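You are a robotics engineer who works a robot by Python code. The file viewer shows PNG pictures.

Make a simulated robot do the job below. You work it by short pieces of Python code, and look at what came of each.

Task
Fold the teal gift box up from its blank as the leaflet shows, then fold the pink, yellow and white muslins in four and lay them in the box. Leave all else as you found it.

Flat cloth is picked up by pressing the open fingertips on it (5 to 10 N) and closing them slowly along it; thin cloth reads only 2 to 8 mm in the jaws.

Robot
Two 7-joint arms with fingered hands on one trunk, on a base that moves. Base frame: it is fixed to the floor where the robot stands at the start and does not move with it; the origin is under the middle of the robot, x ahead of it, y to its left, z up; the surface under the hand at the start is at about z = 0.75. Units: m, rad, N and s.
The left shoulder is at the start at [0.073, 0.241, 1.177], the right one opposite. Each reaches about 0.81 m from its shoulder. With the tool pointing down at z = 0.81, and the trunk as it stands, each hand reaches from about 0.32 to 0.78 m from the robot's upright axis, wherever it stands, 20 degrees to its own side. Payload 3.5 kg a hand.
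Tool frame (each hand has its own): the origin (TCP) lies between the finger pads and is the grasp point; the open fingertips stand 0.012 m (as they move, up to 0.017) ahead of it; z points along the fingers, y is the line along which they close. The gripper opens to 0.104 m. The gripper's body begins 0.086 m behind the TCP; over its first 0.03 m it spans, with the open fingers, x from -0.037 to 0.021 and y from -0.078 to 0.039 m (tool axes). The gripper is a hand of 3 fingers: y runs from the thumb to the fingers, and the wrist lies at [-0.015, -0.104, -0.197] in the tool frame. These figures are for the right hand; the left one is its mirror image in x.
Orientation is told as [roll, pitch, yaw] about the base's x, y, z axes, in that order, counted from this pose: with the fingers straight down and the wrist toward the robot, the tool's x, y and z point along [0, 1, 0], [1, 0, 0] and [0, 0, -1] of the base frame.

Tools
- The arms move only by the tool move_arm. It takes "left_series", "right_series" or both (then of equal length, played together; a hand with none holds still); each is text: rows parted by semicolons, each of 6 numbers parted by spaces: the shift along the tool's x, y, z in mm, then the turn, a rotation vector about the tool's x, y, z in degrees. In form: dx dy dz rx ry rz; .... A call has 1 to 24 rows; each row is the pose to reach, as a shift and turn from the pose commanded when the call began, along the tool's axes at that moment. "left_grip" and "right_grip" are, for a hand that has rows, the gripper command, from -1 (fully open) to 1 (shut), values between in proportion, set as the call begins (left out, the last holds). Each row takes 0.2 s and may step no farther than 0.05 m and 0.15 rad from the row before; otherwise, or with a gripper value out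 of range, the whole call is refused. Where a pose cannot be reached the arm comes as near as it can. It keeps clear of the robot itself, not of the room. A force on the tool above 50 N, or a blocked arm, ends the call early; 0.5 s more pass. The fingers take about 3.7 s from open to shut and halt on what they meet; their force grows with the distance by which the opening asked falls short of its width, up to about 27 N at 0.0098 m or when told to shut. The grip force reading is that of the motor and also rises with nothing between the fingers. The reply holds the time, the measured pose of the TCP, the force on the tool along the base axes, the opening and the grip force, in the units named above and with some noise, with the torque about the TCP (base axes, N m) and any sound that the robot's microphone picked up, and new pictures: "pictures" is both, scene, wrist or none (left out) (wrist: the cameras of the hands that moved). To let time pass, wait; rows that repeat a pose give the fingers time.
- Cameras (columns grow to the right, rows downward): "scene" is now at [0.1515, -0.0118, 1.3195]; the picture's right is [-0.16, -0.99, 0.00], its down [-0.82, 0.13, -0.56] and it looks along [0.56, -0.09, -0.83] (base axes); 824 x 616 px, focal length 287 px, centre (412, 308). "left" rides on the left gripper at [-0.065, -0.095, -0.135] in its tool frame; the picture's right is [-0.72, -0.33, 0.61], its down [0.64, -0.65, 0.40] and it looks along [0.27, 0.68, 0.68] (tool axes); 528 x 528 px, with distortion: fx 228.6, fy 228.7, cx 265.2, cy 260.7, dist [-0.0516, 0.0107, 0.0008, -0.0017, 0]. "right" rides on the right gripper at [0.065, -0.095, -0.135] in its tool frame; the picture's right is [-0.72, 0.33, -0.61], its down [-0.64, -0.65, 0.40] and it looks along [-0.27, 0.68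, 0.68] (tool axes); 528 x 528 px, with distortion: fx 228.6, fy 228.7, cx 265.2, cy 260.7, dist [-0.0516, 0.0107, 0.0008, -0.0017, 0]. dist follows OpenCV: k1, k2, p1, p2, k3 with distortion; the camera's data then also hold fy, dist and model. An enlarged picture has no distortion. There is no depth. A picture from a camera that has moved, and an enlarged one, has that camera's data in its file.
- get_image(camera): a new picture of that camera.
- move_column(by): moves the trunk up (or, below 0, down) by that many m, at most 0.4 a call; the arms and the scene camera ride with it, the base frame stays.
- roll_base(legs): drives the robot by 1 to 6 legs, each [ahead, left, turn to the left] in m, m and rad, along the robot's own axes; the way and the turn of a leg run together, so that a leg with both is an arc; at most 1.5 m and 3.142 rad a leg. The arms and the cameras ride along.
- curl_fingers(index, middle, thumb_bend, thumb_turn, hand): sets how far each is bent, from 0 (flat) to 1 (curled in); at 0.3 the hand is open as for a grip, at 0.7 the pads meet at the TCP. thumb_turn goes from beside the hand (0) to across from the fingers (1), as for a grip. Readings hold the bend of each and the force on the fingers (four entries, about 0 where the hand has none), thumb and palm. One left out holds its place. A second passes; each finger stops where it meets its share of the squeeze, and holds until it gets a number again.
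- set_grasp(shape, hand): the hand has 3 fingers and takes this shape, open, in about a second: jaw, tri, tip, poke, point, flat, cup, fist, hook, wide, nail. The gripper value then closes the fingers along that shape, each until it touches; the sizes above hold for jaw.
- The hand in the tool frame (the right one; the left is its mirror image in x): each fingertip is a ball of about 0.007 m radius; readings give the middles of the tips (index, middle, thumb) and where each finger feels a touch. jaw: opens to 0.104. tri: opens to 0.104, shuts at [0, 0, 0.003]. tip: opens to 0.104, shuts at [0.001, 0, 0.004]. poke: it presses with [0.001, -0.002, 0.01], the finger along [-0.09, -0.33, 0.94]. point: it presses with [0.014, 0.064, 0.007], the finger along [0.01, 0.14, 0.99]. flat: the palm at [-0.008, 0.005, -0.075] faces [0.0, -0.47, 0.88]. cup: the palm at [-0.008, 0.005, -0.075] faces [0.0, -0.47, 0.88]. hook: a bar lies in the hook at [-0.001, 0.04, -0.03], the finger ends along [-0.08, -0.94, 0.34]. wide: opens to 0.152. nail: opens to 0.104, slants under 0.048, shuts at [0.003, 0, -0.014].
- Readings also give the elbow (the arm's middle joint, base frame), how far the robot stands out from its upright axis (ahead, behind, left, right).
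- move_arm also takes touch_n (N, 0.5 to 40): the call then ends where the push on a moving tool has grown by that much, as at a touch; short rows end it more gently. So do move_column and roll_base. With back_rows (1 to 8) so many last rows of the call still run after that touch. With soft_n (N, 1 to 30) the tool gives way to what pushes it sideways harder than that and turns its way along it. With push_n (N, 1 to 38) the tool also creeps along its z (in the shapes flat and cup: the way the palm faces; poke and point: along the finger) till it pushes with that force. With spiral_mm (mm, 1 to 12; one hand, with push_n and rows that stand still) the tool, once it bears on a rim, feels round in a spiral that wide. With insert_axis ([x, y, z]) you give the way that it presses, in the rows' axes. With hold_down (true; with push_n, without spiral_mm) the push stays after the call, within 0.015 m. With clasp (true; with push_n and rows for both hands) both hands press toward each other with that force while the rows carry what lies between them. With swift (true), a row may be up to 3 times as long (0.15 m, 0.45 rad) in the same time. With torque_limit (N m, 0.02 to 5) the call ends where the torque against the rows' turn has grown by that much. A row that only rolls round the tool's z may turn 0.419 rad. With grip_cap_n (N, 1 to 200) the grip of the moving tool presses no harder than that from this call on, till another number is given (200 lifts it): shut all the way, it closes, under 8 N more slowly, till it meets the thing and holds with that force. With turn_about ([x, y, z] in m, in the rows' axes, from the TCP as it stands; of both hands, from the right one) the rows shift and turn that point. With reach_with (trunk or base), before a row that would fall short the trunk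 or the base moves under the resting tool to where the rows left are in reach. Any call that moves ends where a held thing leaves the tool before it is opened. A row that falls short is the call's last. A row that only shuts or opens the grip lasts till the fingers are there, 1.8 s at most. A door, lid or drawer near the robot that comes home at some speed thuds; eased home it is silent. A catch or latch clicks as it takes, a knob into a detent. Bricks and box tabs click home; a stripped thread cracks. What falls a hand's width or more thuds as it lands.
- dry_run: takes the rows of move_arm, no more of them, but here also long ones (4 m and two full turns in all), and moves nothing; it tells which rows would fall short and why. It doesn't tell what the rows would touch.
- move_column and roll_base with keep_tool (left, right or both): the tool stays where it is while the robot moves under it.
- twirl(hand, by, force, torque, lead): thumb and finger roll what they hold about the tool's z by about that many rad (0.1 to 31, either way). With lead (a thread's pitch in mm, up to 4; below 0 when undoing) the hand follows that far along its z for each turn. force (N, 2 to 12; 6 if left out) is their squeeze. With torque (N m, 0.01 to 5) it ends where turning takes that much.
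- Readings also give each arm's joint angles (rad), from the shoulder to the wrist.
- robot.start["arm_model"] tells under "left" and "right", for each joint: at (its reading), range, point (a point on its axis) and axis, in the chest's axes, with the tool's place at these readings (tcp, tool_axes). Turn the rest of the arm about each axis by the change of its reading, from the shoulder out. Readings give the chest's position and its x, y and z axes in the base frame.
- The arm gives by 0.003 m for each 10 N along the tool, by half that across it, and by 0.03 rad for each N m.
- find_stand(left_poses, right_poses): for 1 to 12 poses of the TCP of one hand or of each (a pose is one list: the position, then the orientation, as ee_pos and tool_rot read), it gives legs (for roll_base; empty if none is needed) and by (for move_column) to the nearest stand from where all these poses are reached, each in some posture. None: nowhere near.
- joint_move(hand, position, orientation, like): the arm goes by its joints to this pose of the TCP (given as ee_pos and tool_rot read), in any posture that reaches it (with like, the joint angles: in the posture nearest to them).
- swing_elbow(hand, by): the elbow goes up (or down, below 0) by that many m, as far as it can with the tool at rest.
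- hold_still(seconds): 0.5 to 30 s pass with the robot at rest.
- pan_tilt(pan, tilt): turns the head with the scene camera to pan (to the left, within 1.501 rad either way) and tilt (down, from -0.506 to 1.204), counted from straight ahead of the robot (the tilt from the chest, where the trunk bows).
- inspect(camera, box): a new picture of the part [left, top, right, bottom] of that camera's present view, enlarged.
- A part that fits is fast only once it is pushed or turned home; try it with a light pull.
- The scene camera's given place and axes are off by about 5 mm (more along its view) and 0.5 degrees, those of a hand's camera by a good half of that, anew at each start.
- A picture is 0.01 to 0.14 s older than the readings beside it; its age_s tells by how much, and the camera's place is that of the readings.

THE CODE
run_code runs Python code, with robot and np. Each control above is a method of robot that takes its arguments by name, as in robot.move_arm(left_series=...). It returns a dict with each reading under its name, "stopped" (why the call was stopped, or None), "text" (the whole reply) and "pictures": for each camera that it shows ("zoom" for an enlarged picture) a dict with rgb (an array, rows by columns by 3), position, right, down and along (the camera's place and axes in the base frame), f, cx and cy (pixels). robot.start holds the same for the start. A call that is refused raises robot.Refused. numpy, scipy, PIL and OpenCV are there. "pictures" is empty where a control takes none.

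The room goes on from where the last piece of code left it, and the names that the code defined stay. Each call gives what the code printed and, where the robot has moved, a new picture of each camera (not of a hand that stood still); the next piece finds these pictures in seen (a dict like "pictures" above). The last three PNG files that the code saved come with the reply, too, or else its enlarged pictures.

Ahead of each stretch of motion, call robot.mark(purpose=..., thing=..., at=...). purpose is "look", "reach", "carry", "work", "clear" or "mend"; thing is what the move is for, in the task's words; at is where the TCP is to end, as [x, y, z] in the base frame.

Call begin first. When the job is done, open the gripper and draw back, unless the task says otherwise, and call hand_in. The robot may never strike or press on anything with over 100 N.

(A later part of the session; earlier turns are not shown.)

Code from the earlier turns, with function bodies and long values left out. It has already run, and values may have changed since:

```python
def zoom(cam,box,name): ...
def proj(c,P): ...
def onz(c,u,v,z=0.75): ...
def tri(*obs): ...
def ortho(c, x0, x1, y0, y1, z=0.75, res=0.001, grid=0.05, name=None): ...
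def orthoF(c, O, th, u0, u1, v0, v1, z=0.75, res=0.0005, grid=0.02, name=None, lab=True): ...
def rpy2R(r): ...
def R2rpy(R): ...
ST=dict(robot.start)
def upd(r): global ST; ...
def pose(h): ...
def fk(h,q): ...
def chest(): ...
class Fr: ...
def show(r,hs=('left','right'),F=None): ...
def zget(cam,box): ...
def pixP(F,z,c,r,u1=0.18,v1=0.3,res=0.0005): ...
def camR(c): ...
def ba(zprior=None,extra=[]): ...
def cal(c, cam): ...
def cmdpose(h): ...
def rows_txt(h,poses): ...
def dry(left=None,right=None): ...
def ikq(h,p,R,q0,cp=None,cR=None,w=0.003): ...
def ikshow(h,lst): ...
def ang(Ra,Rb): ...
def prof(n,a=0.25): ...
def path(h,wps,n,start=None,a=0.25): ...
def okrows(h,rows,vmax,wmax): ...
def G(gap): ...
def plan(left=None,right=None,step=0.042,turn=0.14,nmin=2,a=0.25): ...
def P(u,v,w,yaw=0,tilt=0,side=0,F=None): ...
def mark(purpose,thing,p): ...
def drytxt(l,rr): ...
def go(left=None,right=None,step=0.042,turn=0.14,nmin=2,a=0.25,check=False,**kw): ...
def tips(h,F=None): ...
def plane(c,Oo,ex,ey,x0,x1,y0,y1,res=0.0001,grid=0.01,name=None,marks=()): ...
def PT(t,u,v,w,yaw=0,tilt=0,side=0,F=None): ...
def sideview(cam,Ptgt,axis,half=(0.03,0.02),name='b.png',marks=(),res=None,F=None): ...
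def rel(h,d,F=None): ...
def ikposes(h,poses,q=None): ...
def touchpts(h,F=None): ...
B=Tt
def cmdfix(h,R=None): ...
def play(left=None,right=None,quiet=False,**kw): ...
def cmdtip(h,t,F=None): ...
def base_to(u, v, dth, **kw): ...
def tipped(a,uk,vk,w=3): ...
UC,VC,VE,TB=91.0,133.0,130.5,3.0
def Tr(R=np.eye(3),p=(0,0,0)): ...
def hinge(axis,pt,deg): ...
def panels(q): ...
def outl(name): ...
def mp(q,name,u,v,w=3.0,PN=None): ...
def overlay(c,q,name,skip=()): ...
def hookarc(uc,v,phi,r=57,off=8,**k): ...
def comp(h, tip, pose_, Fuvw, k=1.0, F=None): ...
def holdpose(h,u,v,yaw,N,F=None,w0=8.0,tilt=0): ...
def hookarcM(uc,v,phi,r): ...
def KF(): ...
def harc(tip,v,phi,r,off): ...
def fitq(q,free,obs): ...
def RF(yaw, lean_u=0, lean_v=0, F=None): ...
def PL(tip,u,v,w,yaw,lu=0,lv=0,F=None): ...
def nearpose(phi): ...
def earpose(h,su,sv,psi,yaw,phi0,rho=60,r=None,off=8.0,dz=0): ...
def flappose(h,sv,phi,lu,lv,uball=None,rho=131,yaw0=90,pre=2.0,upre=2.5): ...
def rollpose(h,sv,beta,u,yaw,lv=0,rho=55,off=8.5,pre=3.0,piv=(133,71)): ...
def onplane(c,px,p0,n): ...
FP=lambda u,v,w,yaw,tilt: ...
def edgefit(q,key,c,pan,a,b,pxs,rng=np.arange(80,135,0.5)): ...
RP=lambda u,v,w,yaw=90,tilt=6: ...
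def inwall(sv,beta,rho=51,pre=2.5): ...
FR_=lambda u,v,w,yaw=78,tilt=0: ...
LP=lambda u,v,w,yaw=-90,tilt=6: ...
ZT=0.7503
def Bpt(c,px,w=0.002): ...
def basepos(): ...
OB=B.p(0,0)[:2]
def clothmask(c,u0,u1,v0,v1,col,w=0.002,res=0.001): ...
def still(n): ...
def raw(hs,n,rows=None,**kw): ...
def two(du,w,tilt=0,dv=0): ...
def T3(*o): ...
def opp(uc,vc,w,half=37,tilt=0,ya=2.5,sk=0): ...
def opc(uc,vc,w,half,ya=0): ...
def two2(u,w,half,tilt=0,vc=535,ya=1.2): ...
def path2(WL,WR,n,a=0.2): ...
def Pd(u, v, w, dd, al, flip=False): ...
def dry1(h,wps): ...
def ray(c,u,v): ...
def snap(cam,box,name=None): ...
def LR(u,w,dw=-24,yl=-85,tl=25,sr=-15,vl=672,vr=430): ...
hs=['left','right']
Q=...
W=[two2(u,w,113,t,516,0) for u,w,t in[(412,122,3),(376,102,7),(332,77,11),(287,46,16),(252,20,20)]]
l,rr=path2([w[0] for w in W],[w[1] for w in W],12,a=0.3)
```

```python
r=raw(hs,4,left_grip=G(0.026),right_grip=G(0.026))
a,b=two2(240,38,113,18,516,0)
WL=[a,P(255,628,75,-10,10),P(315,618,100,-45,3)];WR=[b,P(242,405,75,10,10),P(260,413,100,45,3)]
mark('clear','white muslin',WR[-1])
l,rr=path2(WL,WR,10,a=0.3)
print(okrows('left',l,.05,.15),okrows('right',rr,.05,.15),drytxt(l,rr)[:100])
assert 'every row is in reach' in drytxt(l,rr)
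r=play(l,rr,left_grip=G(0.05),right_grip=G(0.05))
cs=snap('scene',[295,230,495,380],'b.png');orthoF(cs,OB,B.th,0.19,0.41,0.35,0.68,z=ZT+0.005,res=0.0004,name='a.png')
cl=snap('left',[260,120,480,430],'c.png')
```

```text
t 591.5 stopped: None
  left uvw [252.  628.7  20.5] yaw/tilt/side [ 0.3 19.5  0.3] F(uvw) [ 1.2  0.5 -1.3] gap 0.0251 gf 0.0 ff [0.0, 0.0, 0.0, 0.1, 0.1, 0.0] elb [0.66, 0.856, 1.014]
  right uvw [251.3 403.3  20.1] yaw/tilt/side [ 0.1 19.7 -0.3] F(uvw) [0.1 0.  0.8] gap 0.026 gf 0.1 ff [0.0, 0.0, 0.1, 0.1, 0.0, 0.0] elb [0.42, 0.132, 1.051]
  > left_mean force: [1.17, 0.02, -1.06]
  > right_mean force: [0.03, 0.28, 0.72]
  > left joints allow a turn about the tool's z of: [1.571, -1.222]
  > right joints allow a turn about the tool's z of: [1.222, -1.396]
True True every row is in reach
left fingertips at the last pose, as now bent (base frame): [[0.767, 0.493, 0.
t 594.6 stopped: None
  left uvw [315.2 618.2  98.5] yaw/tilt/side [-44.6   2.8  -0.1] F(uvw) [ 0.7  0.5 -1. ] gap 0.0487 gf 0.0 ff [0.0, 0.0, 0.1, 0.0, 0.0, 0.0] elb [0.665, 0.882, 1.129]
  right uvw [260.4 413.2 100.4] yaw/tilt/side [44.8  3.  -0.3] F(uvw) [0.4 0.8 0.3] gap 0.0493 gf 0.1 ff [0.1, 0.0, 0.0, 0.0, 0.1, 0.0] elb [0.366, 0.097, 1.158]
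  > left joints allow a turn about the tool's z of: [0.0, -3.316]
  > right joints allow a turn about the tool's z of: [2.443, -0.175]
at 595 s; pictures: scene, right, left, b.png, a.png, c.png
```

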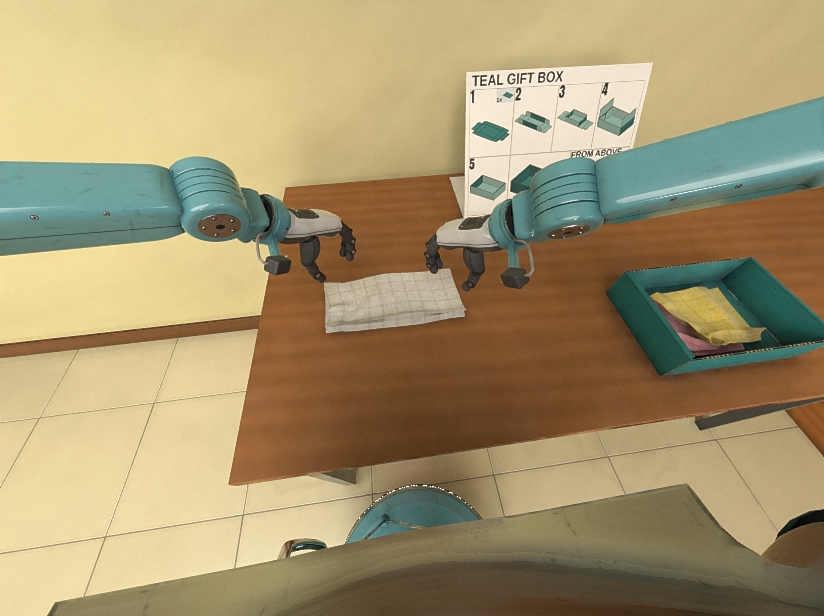

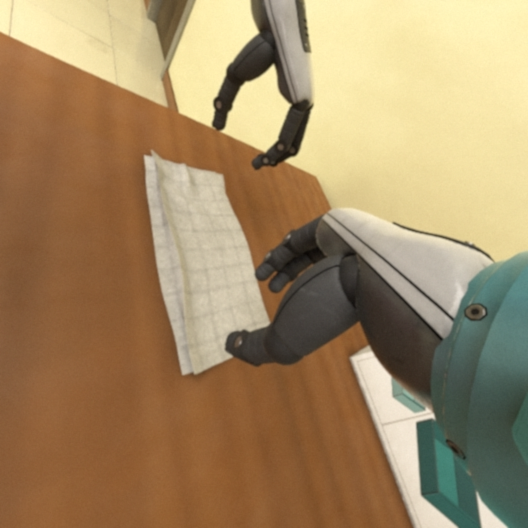

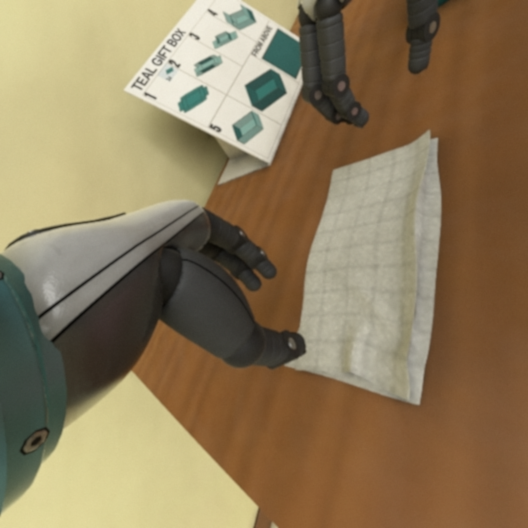

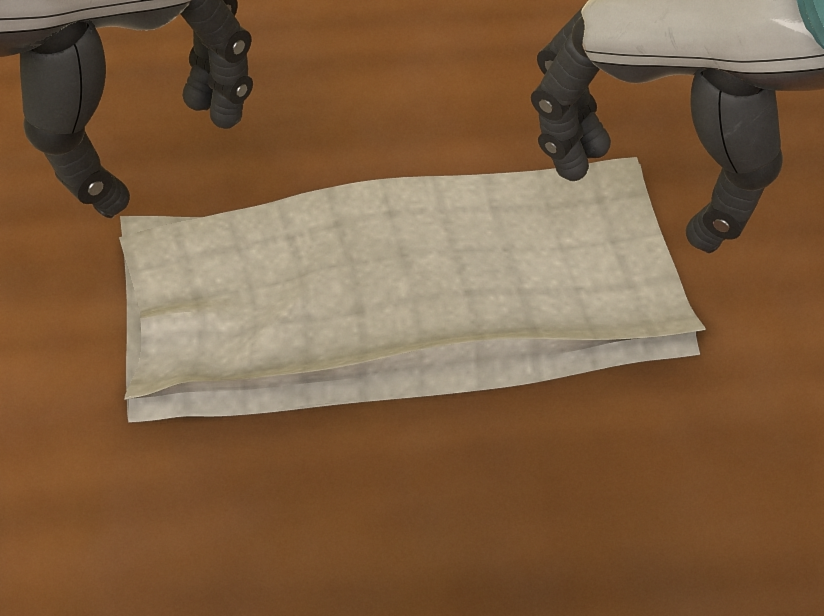

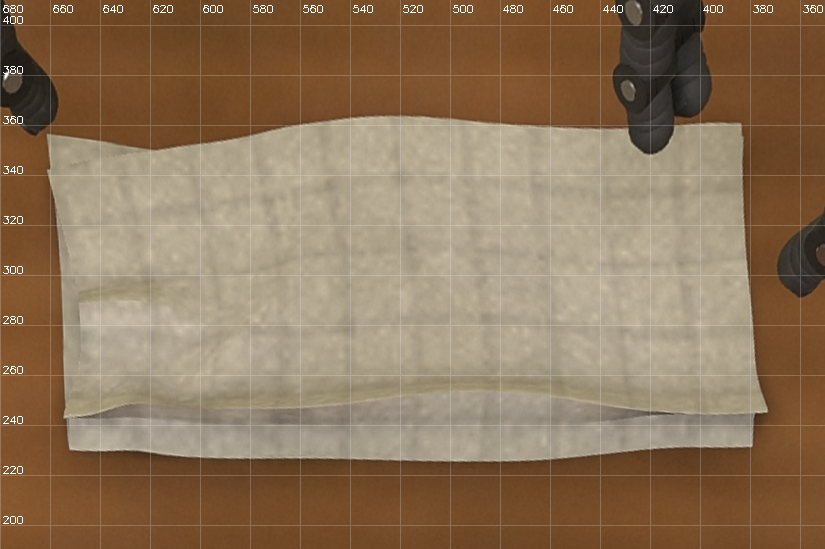

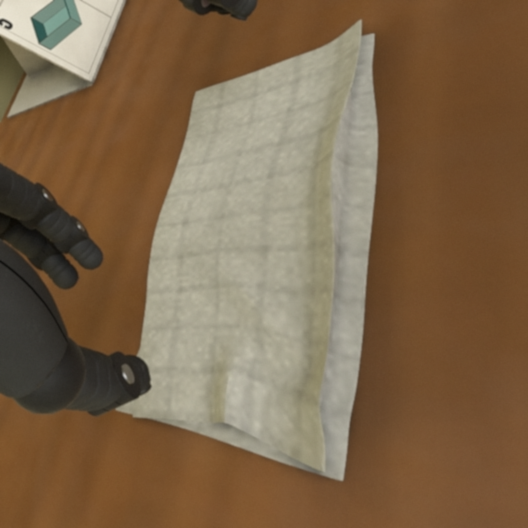

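```python
ya=0;uc,vc=298,518
pl,pr=opp(uc,vc,25,36.5,0,ya)
mark('reach','white muslin',pr)
a,b=opp(uc,vc,55,38,0,ya)
WL=[P(336,557,85,-76),a,pl];WR=[P(259,477,85,76),b,pr]
l,rr=path2(WL,WR,10,a=0.3)
print(okrows('left',l,.05,.15),okrows('right',rr,.05,.15),drytxt(l,rr)[:200])
assert 'every row is in reach' in drytxt(l,rr)
r=play(l,rr)
mark('work','white muslin',opp(uc,vc,60,36,0,ya)[1])
r=raw(hs,5,rows='0 0 4 0 0 0;0 0 7 0 0 0;0 0 9 0 0 0;0 0 9 0 0 0;0 0 9 0 0 0',push_n=10)
print(tips('left').round(),tips('right').round())
assert r['stopped'] is None
r=raw(hs,2,push_n=10,left_grip=1,right_grip=1,grip_cap_n=7)
print(tips('left').round(),tips('right').round())
cs=snap('scene',[295,230,495,380],'a.png');cl=snap('left',[220,220,528,528],'b.png');cr=snap('right',[80,220,388,528],'c.png')
```

```text
True True every row is in reach
left fingertips at the last pose, as now bent (base frame): [[0.733, 0.385, 0.77], [0.749, 0.38, 0.77], [0.76, 0.445, 0.771]]
right fingertips at the last pose, as now bent (base
t 597.1 stopped: None
  left uvw [334.9 518.2  23.6] yaw/tilt/side [-89.7  -0.   -0.2] F(uvw) [-0.2  0.2 -0.1] gap 0.0487 gf 0.1 ff [0.0, 0.0, 0.0, 0.0, 0.0, 0.1] elb [0.66, 0.742, 1.036]
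  right uvw [261.7 517.6  24.3] yaw/tilt/side [89.9 -0.2  0.3] F(uvw) [0.1 0.4 0.9] gap 0.0493 gf 0.1 ff [0.0, 0.0, 0.1, 0.1, 0.0, 0.0] elb [0.458, 0.169, 1.073]
  > left joints allow a turn about the tool's z of: [0.349, -0.349]
  > right joints allow a turn about the tool's z of: [0.175, -1.396]
t 598.7 stopped: None
  left uvw [334.9 517.5  12.3] yaw/tilt/side [-89.5   0.3   0. ] F(uvw) [ 0.4  2.2 10.9] gap 0.0502 gf 0.0 ff [0.0, 0.0, 0.2, 0.0, 0.0, 0.0] elb [0.657, 0.739, 1.028]
  right uvw [261.7 518.9  12.2] yaw/tilt/side [89.8  0.2 -0.2] F(uvw) [-1.4 -2.  12.8] gap 0.049 gf 0.0 ff [0.0, 0.0, 0.1, 0.0, 0.1, 0.1] elb [0.458, 0.17, 1.062]
  > left_mean force: [0.86, 1.86, 12.06]
  > right_mean force: [-1.29, -0.61, 13.31]
  > left joints allow a turn about the tool's z of: [0.349, -0.349]
  > right joints allow a turn about the tool's z of: [0.175, -1.222]
[[329. 486.   9.]
 [346. 486.   8.]
 [335. 552.   9.]] [[256. 549.   9.]
 [273. 550.   9.]
 [262. 486.   9.]]
t 602.3 stopped: None
  left uvw [334.4 517.4  12.5] yaw/tilt/side [-89.6   0.2   0. ] F(uvw) [-0.8 -0.3  8.9] gap 0.0 gf 6.9 ff [0.0, 0.1, 0.0, 0.1, 0.0, 0.0] elb [0.657, 0.739, 1.028]
  right uvw [262.2 519.7  11.6] yaw/tilt/side [89.8  0.1 -0.3] F(uvw) [ 0.4  1.7 10.9] gap 0.0099 gf 7.0 ff [0.0, 0.1, 0.0, 0.0, 0.0, 0.1] elb [0.458, 0.171, 1.062]
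  > left_mean force: [-0.49, 0.0, 8.93]
  > right_mean force: [1.12, 1.8, 10.69]
  > left joints allow a turn about the tool's z of: [0.349, -0.349]
  > right joints allow a turn about the tool's z of: [0.175, -1.222]
[[329. 510.   9.]
 [346. 515.   8.]
 [334. 528.   9.]] [[257. 532.  10.]
 [273. 520.   8.]
 [261. 507.  10.]]
at 602 s; pictures: scene, right, left, a.png, b.png, c.png
```

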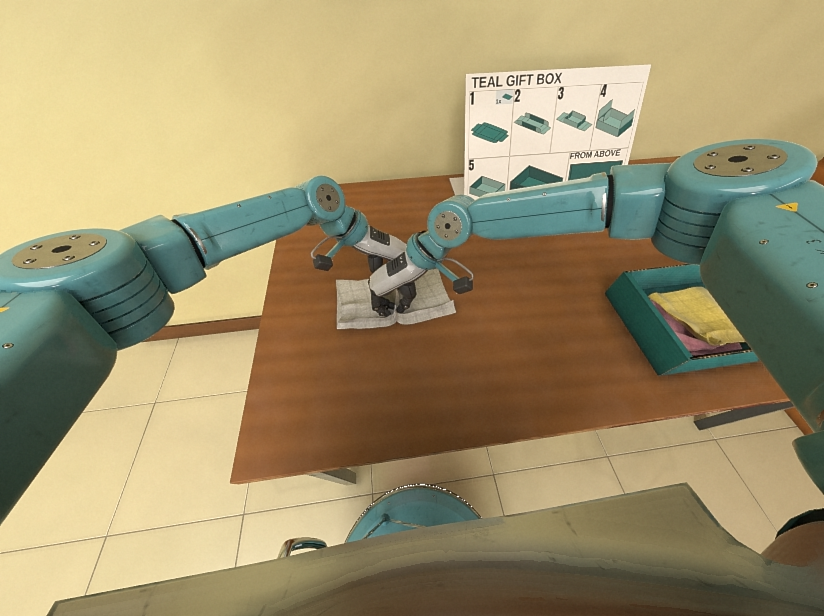

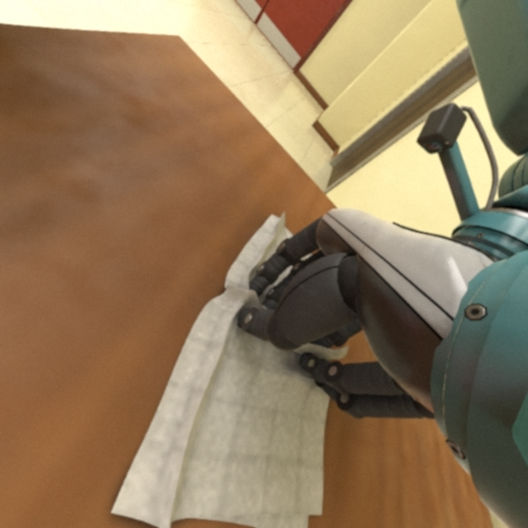

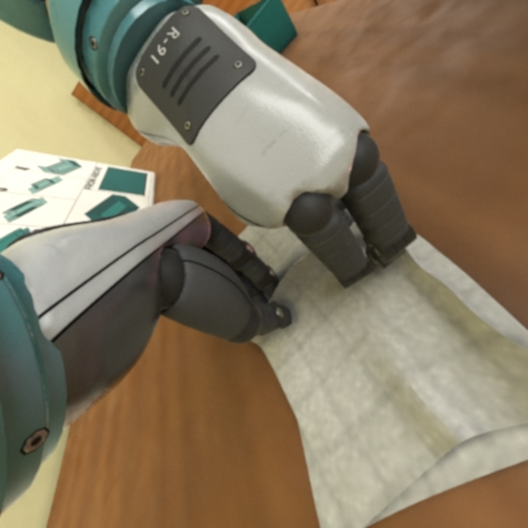

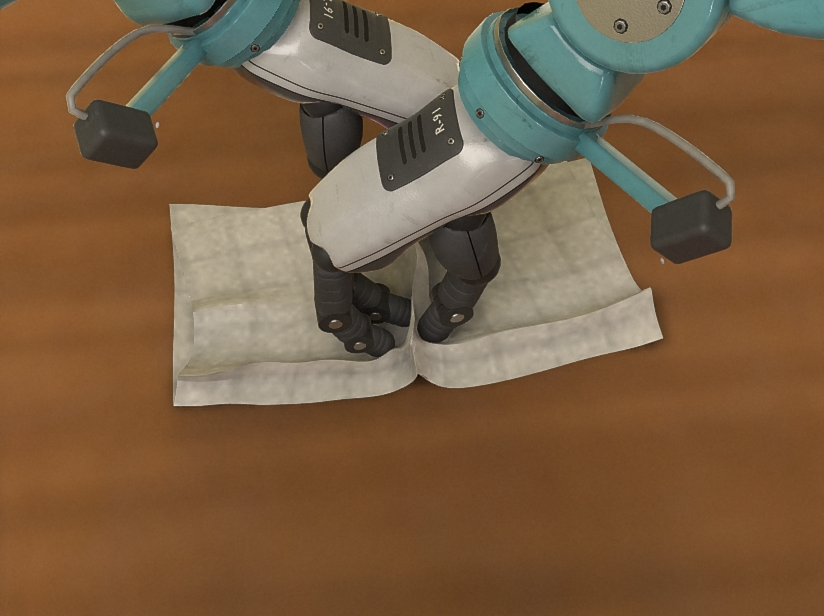

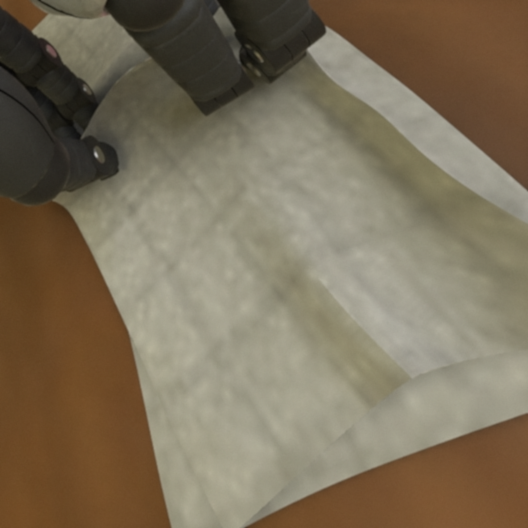

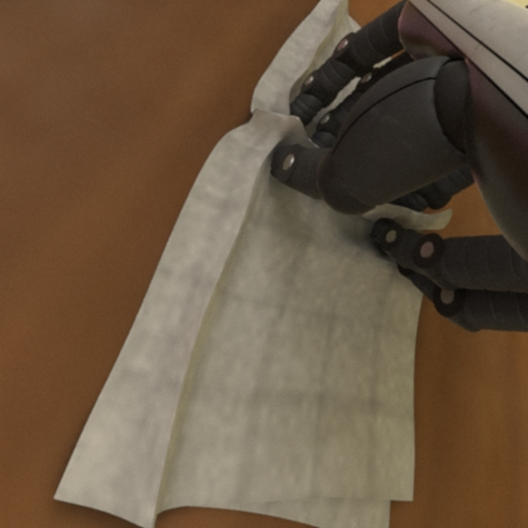

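```python
for h in hs: cmdfix(h,pose(h)[1])
mark('carry','white muslin',opp(166,-110,48,36,15,0)[1])
W=[opp(uc,vc,16,36.2,0,ya),opp(uc,vc,22,36,0,ya),opp(uc,vc,34,36,0,ya),opp(uc,vc,55,35.8,0,ya)]
r=play([w[0] for w in W],[w[1] for w in W])
cs=snap('scene',[295,230,495,380],'a.png')
bv=basepos()[1]
for U in(166,200):
  W=[opp(260,bv+20,115,35.6,0,0.5),opp(U,bv+60,165,35.5,4,0.5),opp(U,bv+5,130,35.5,9,0.5),opp(U,bv-45,85,35.5,14,0.5),opp(U,bv-70,48,35.5,15,0.5)]
  l,rr=path2([w[0] for w in W],[w[1] for w in W],20,a=0.2);print(U,drytxt(l,rr).split('fingertips')[0][:500])
```

```text
t 604.6 stopped: None
  left uvw [334.3 518.1  54.4] yaw/tilt/side [-90.1  -0.4  -0.4] F(uvw) [-0.5 -0.4 -0.4] gap 0.0 gf 7.3 ff [0.0, 0.1, 0.0, 0.0, 0.0, 0.1] elb [0.663, 0.746, 1.051]
  right uvw [262.6 518.   55. ] yaw/tilt/side [89.9 -0.4  0.2] F(uvw) [1.4 0.5 0.6] gap 0.0053 gf 7.2 ff [0.0, 0.1, 0.0, 0.0, 0.1, 0.1] elb [0.455, 0.164, 1.086]
  > left joints allow a turn about the tool's z of: [0.349, -0.524]
  > right joints allow a turn about the tool's z of: [0.175, -1.222]
166 every row is in reach
left 
200 every row is in reach
left
at 605 s; pictures: scene, right, left, a.png
```

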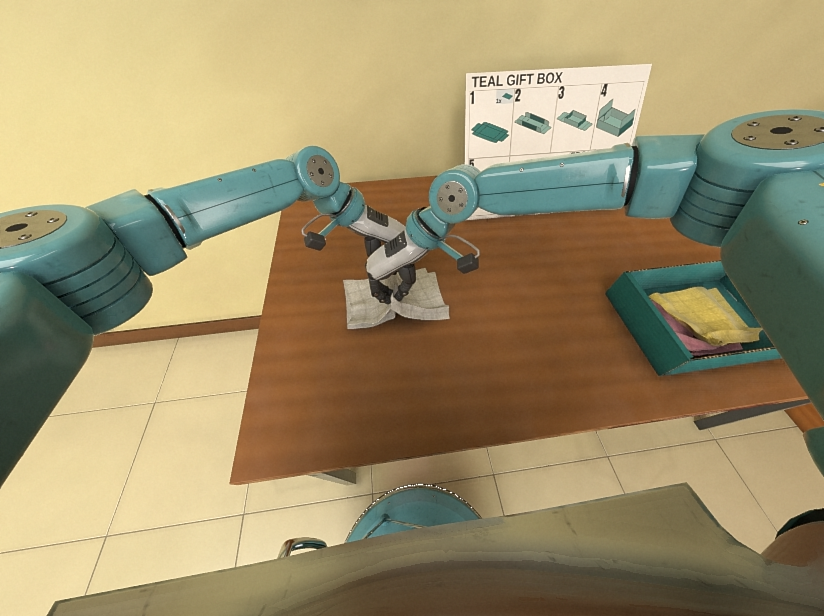

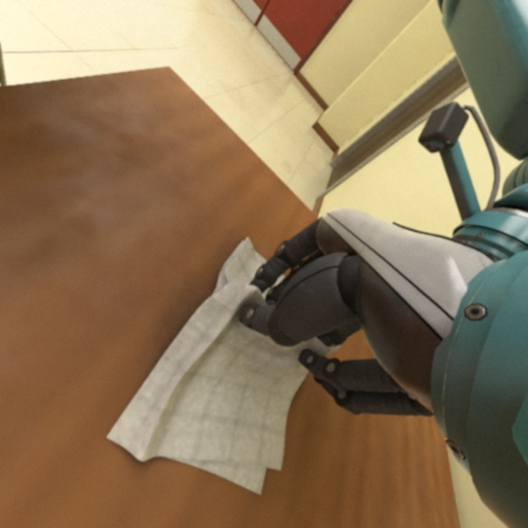

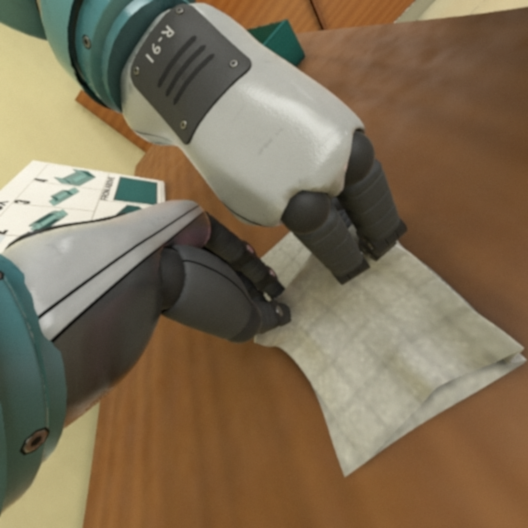

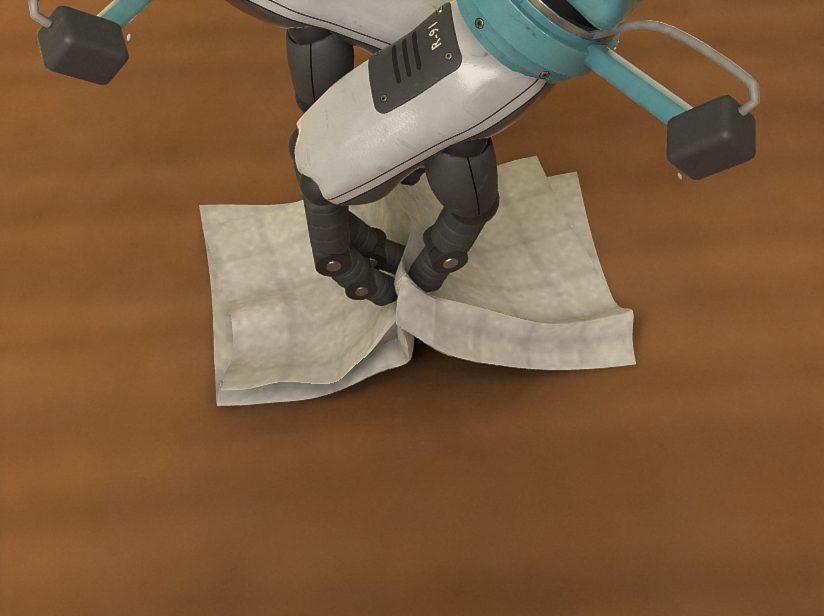

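```python
W=[opp(297,521,115,35.6,0,0),opp(262,538,156,35.5,1,0.3),opp(166,bv+58,163,35.5,4,0.5)]
l,rr=path2([w[0] for w in W],[w[1] for w in W],11,a=0.3)
print(okrows('left',l,.05,.15),okrows('right',rr,.05,.15),drytxt(l,rr)[:100])
assert 'every row is in reach' in drytxt(l,rr)
r=play(l,rr);print([np.round(B.inv(np.array(ST[h+'_elbow']))*1000) for h in hs])
assert r['stopped'] is None
cs=snap('scene',[250,240,450,390],'b.png')
r=base_to(0,22-(bv+58),0);show(r);print(basepos())
for h in hs: cmdfix(h,pose(h)[1])
cs=snap('scene',[270,230,540,432],'a.png')
```

```text
True True every row is in reach
left fingertips at the last pose, as now bent (base frame): [[0.638, 0.515, 0.
t 607.2 stopped: None
  left uvw [203.1 582.3 162.2] yaw/tilt/side [-89.7  -4.4   0. ] F(uvw) [-0.1 -0.7 -0.5] gap 0.0 gf 7.1 ff [0.0, 0.0, 0.0, 0.1, 0.0, 0.1] elb [0.6641, 0.875, 1.141]
  right uvw [131.3 583.1 162.9] yaw/tilt/side [90.6  3.6  0.5] F(uvw) [1.4 0.3 0.3] gap 0.0053 gf 6.9 ff [0.0, 0.0, 0.0, 0.1, 0.0, 0.0] elb [0.4509, 0.183, 1.192]
  > left joints allow a turn about the tool's z of: [2.618, -1.571]
  > right joints allow a turn about the tool's z of: [0.0, -1.222]
[array([102., 925., 391.]), array([131., 202., 442.])]
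t 611.3 stopped: None
  left uvw [200.5  20.2 162.5] yaw/tilt/side [-90.1  -4.4   0. ] F(uvw) [-0.1 -0.3 -0.1] gap 0.0 gf 7.3 ff [0.0, 0.1, 0.0, 0.0, 0.0, 0.0] elb [0.478, 0.345, 1.141]
  right uvw [128.9  21.6 163.1] yaw/tilt/side [90.2  3.6  0.5] F(uvw) [1.4 0.4 0.3] gap 0.0053 gf 7.1 ff [0.0, 0.0, 0.0, 0.0, 0.0, 0.0] elb [0.26, -0.345, 1.192]
[-252.5068  -33.2832]
at 611 s; pictures: scene, right, left, b.png, a.png
```

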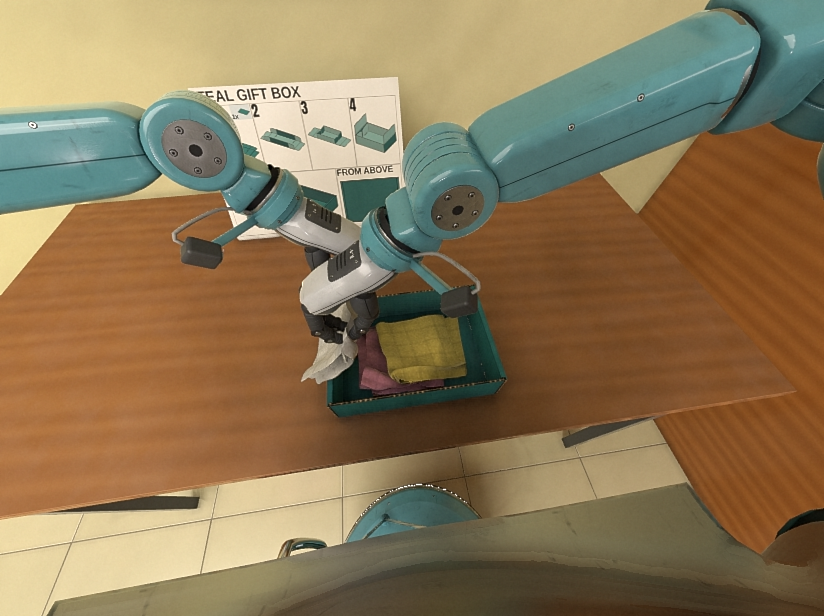

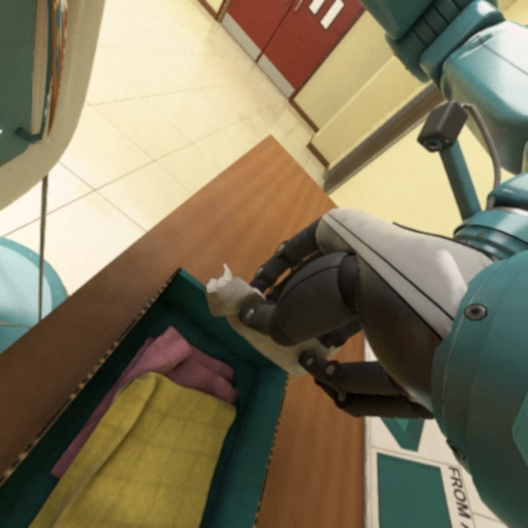

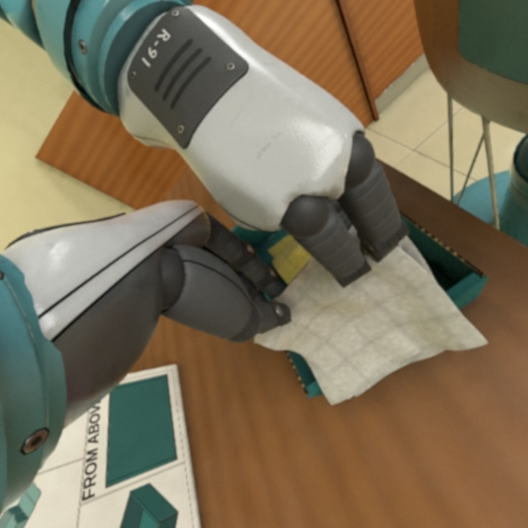

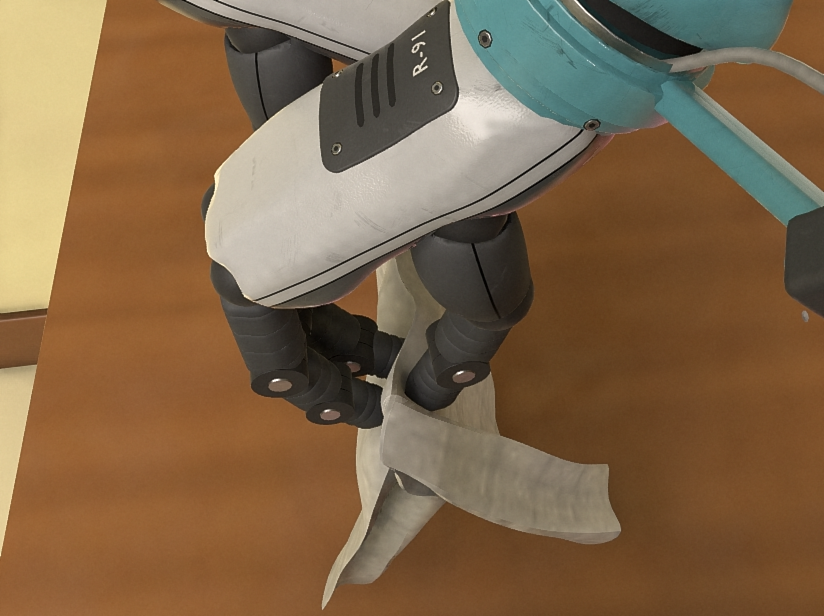

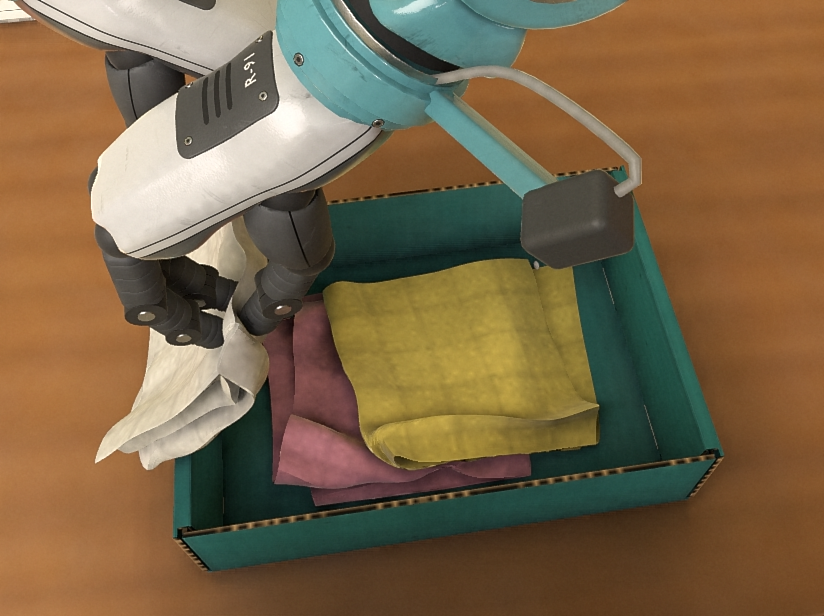

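```python
uc=166
W=[opp(uc,-32,126,35.3,9,0.5),opp(uc,-78,84,35.3,14,0.5),opp(uc,-100,48,35.3,15,0.5)]
l,rr=path2([w[0] for w in W],[w[1] for w in W],10,a=0.3)
print(okrows('left',l,.05,.15),okrows('right',rr,.05,.15),drytxt(l,rr)[:200])
assert 'every row is in reach' in drytxt(l,rr)
r=play(l,rr)
cs=snap('scene',[300,260,530,432],'a.png');cl=snap('left',[220,220,528,528],'b.png');cr=snap('right',[60,160,360,460],'c.png')
```

```text
True True every row is in reach
left fingertips at the last pose, as now bent (base frame): [[0.41, -0.128, 0.794], [0.428, -0.13, 0.794], [0.421, -0.116, 0.798]]
right fingertips at the last pose, as now bent 
t 614.2 stopped: None
  left uvw [ 202.3 -101.    47.4] yaw/tilt/side [-89.4 -15.1  -0. ] F(uvw) [-0.4 -0.1  0.7] gap 0.0 gf 7.1 ff [0.1, 0.0, 0.1, 0.0, 0.0, 0.1] elb [0.469, 0.182, 1.099]
  right uvw [ 130.8 -100.3   47.7] yaw/tilt/side [90.3 14.8  0. ] F(uvw) [1.7 0.3 0.7] gap 0.0053 gf 7.0 ff [0.0, 0.1, 0.0, 0.1, 0.0, 0.0] elb [0.152, -0.448, 1.073]
  > left joints allow a turn about the tool's z of: [1.047, -1.571]
  > right joints allow a turn about the tool's z of: [0.0, -1.222]
at 614 s; pictures: scene, right, left, a.png, b.png, c.png
```

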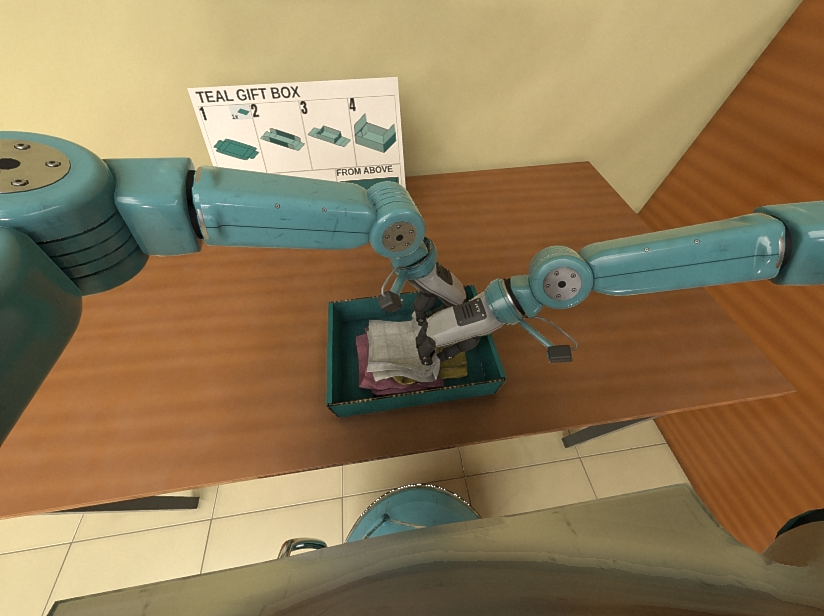

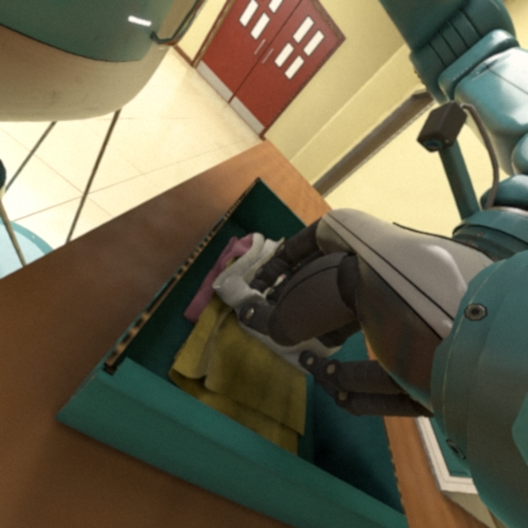

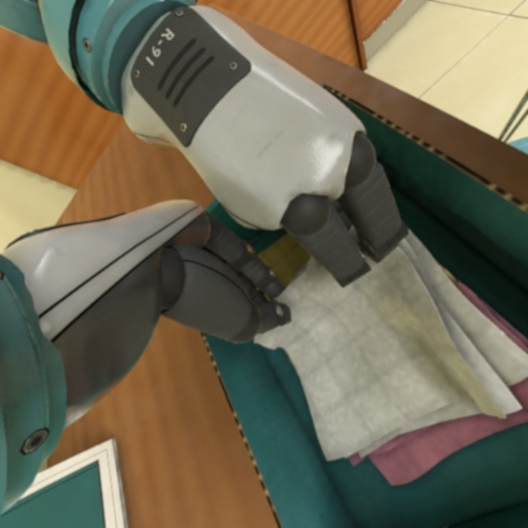

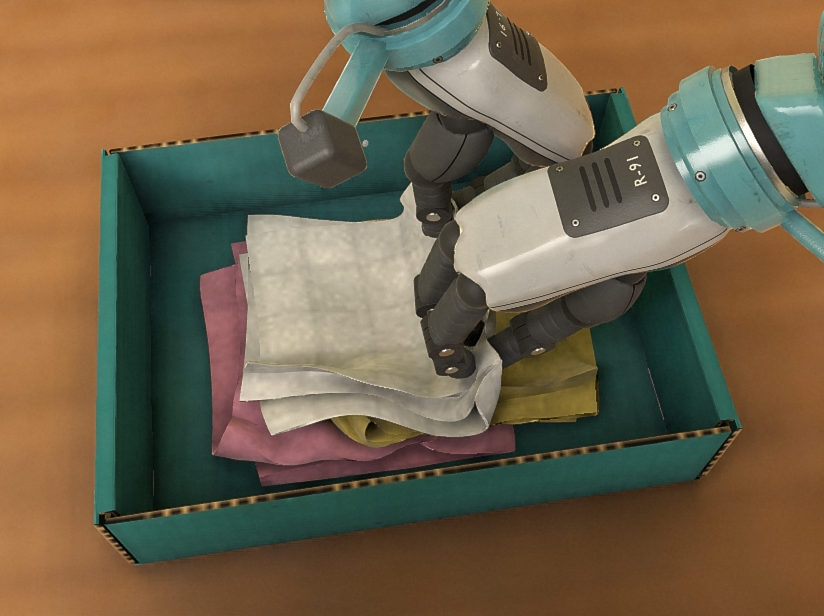

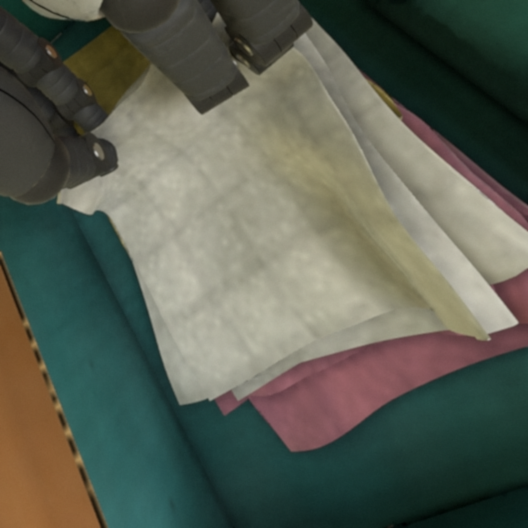

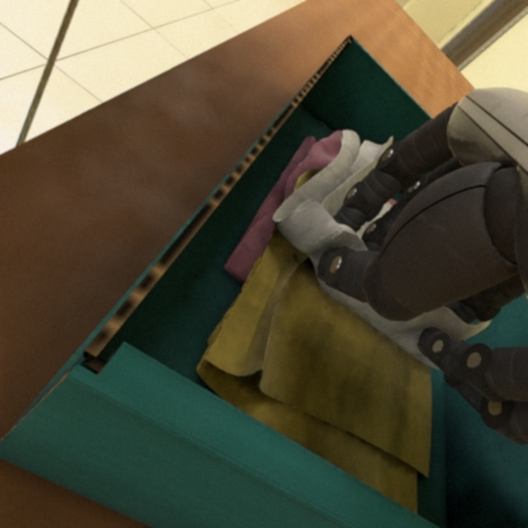

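```python
a,b=opp(uc,-102,41,35.3,14,0.5)
l,rr=plan([a],[b],step=0.01);r=play(l,rr,quiet=True)
r=raw(hs,4,left_grip=G(0.024),right_grip=G(0.024))
W=[opp(uc,-110,56,36,11,0.5),opp(uc,-114,92,37,5,0.5),(P(205,-40,160,-72),P(132,-190,160,72)),(P(170,130,200,-50),P(140,-270,200,50))]
mark('clear','white muslin',W[-1][1])
l,rr=path2([w[0] for w in W],[w[1] for w in W],14,a=0.3)
print(okrows('left',l,.05,.15),okrows('right',rr,.05,.15),drytxt(l,rr)[:200])
assert 'every row is in reach' in drytxt(l,rr)
r=play(l,rr)
cs=snap('scene',[300,260,530,432],'a.png');cl=snap('left',[250,120,500,370],'b.png');cr=snap('right',[40,60,290,310],'c.png')
```

```text
t 617.4 stopped: None
  left uvw [ 201.9 -102.3   41.4] yaw/tilt/side [-89.5 -14.1  -0.1] F(uvw) [ 0.1 -0.8  1.3] gap 0.026 gf 0.1 ff [0.0, 0.0, 0.1, 0.0, 0.0, 0.1] elb [0.47, 0.184, 1.094]
  right uvw [ 130.8 -102.3   41.2] yaw/tilt/side [90.3 14.   0.2] F(uvw) [0.7 0.4 0.7] gap 0.0236 gf 0.1 ff [0.0, 0.1, 0.1, 0.0, 0.0, 0.0] elb [0.153, -0.447, 1.071]
  > left_mean force: [-0.39, -0.6, 1.2]
  > right_mean force: [0.89, 0.09, 0.49]
  > left joints allow a turn about the tool's z of: [1.222, -1.571]
  > right joints allow a turn about the tool's z of: [0.0, -1.222]
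True True every row is in reach
left fingertips at the last pose, as now bent (base frame): [[0.465, 0.083, 0.946], [0.481, 0.089, 0.946], [0.457, 0.121, 0.948]]
right fingertips at the last pose, as now bent (
t 620.7 stopped: None
  left uvw [170.1 130.3 200. ] yaw/tilt/side [-49.9   0.1  -0.2] F(uvw) [ 0.4 -0.3 -0.8] gap 0.026 gf 0.0 ff [0.0, 0.0, 0.1, 0.1, 0.1, 0.1] elb [0.404, 0.483, 1.159]
  right uvw [ 139.2 -270.5  199.6] yaw/tilt/side [50.2  0.2  0.2] F(uvw) [0.3 0.5 0.5] gap 0.0236 gf 0.1 ff [0.0, 0.0, 0.0, 0.0, 0.0, 0.0] elb [-0.022, -0.469, 1.115]
  > left joints allow a turn about the tool's z of: [3.491, -2.967]
  > right joints allow a turn about the tool's z of: [0.175, -3.491]
at 621 s; pictures: scene, right, left, a.png, b.png, c.png
```

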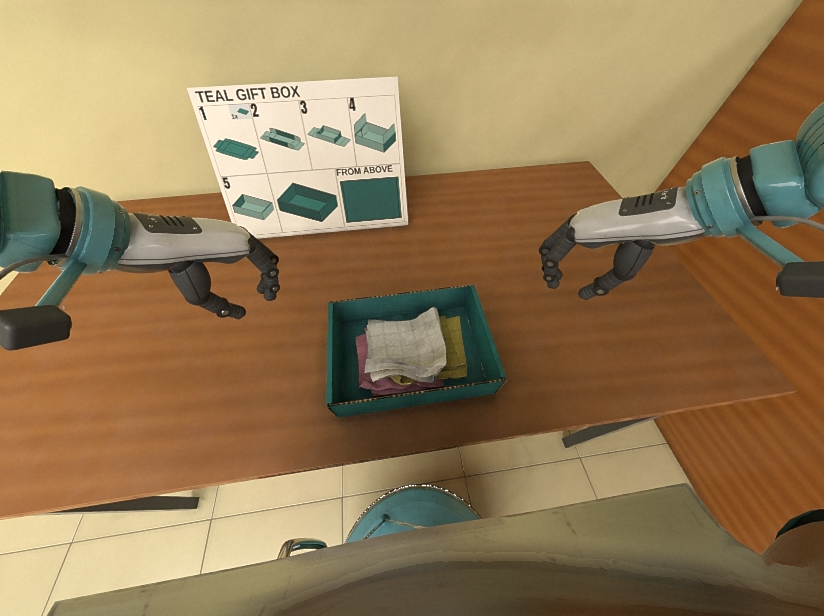

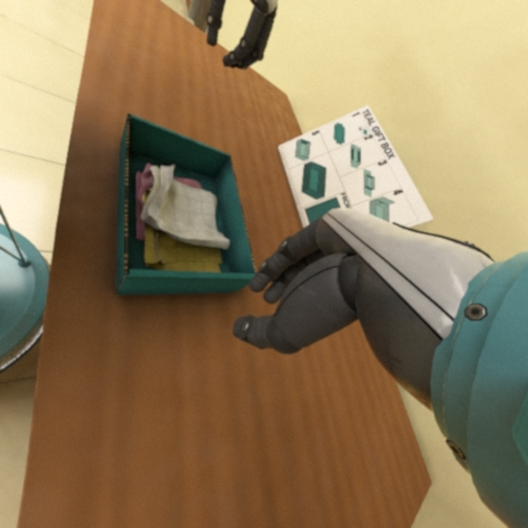

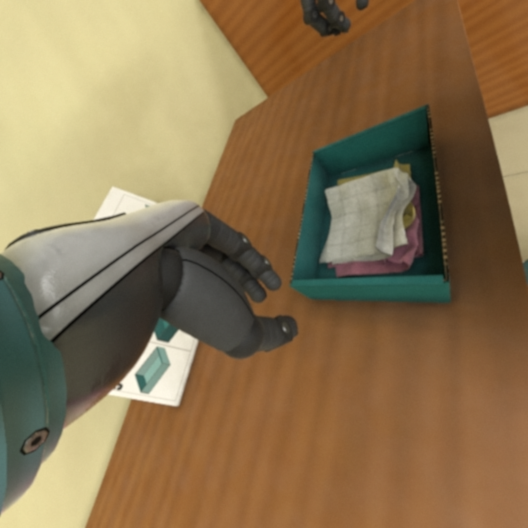

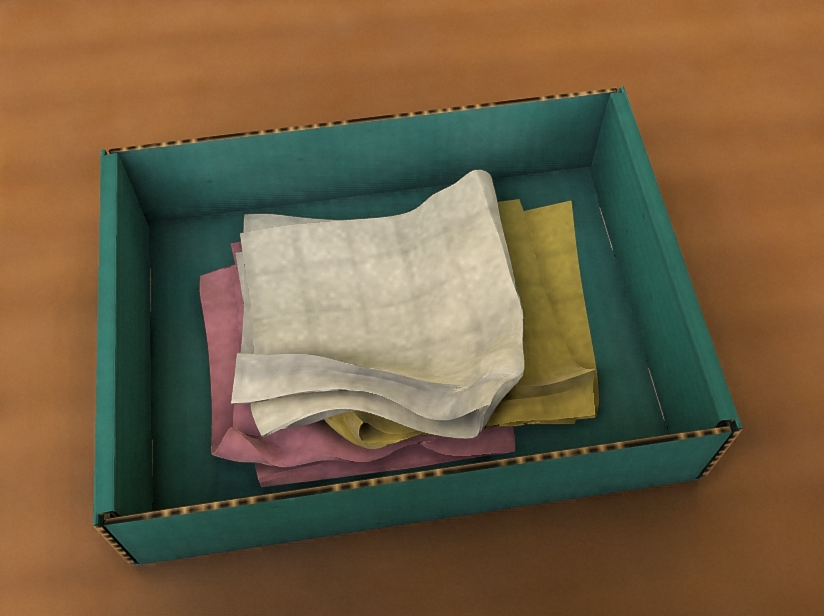

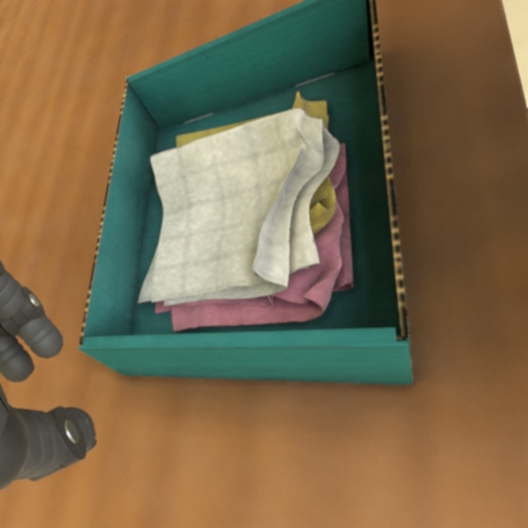

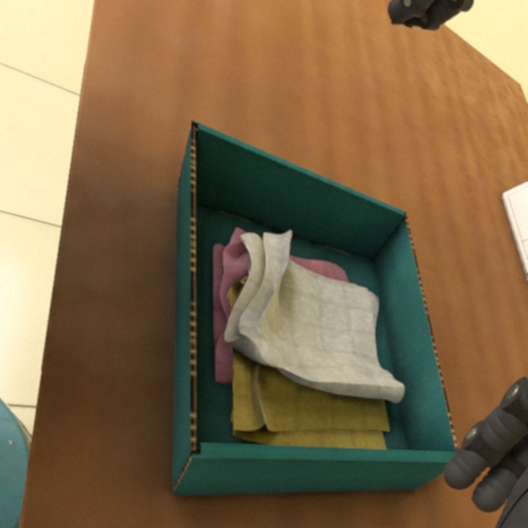

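```python
for nm,a,b,c in[('pleat top',(237,353),(253,268),(291,231)),('pleat low',(232,403),(287,288),(264,233)),('under near',(262,435),(319,263),(241,235)),('far fold',(482,171),(151,157),(403,392)),('far corner',(244,214),(139,302),None),('near fold',(478,437),(340,146),(225,338)),('fold top',(523,372),(301,109),(262,350))]:
    o=[(cs,*a),(cl,*b)]+([(cr,*c)] if c else []);print(nm,T3(*o))
Q=fitq(Q,['u','v','th','F','N'],[(cs,('F',159.5,VE,1.5),np.array((107,152))),(cs,('F',159.5,-VE,1.5),np.array((619,90))),(cs,('N',-159.5,VE,1.5),np.array((104,519))),(cs,('N',-159.5,-VE,1.5),np.array((733,428))),(cr,('N',-159.5,VE,1.5),np.array((194,125))),(cr,('F',159.5,VE,1.5),np.array((406,214))),(cl,('F',159.5,-VE,1.5),np.array((127,79)))]);print(Q)
snap('scene',[185,70,415,243],'a.png');snap('scene',[440,280,520,400],'b.png');snap('scene',[315,295,395,425],'c.png');
```

```text
pleat top (array([141.7,   9.8,  52. ]), array([0.4, 1.1, 0.9]))
pleat low (array([125.7,  16.3,  33.6]), array([0.6, 1.3, 1.1]))
under near (array([107.2,   2.8,  37.2]), array([0.3, 0.9, 0.7]))
far fold (array([ 234.7, -121.8,   38. ]), array([0.1, 0.3, 0.3]))
far corner (array([243.3,   7.4,   8.6]), array([1., 1.]))
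near fold (array([ 95.6, -93.2,  28.8]), array([1.7, 1.8, 1.5]))
fold top (array([ 114.2, -114.8,   52.6]), array([2.7, 2. , 1.6]))
res mm [ 1.5 -0.9 -0.2  0.1 -0.4 -0.3 -0.5 -0.4 -0.4 -0.7 -1.4  0.6 -0.5  0.1]
{'u': 170.31, 'v': -65.15, 'w': 0, 'th': 0.34, 'F': 96.92, 'FL': 90, 'FR': 90, 'N': 82.38, 'NL': 90, 'NR': 90, 'R': 90, 'Rb': 90, 'Ri': 90, 'L': 90, 'Lb': 90, 'Li': 90}
at 621 s; pictures: a.png, b.png, c.png
```

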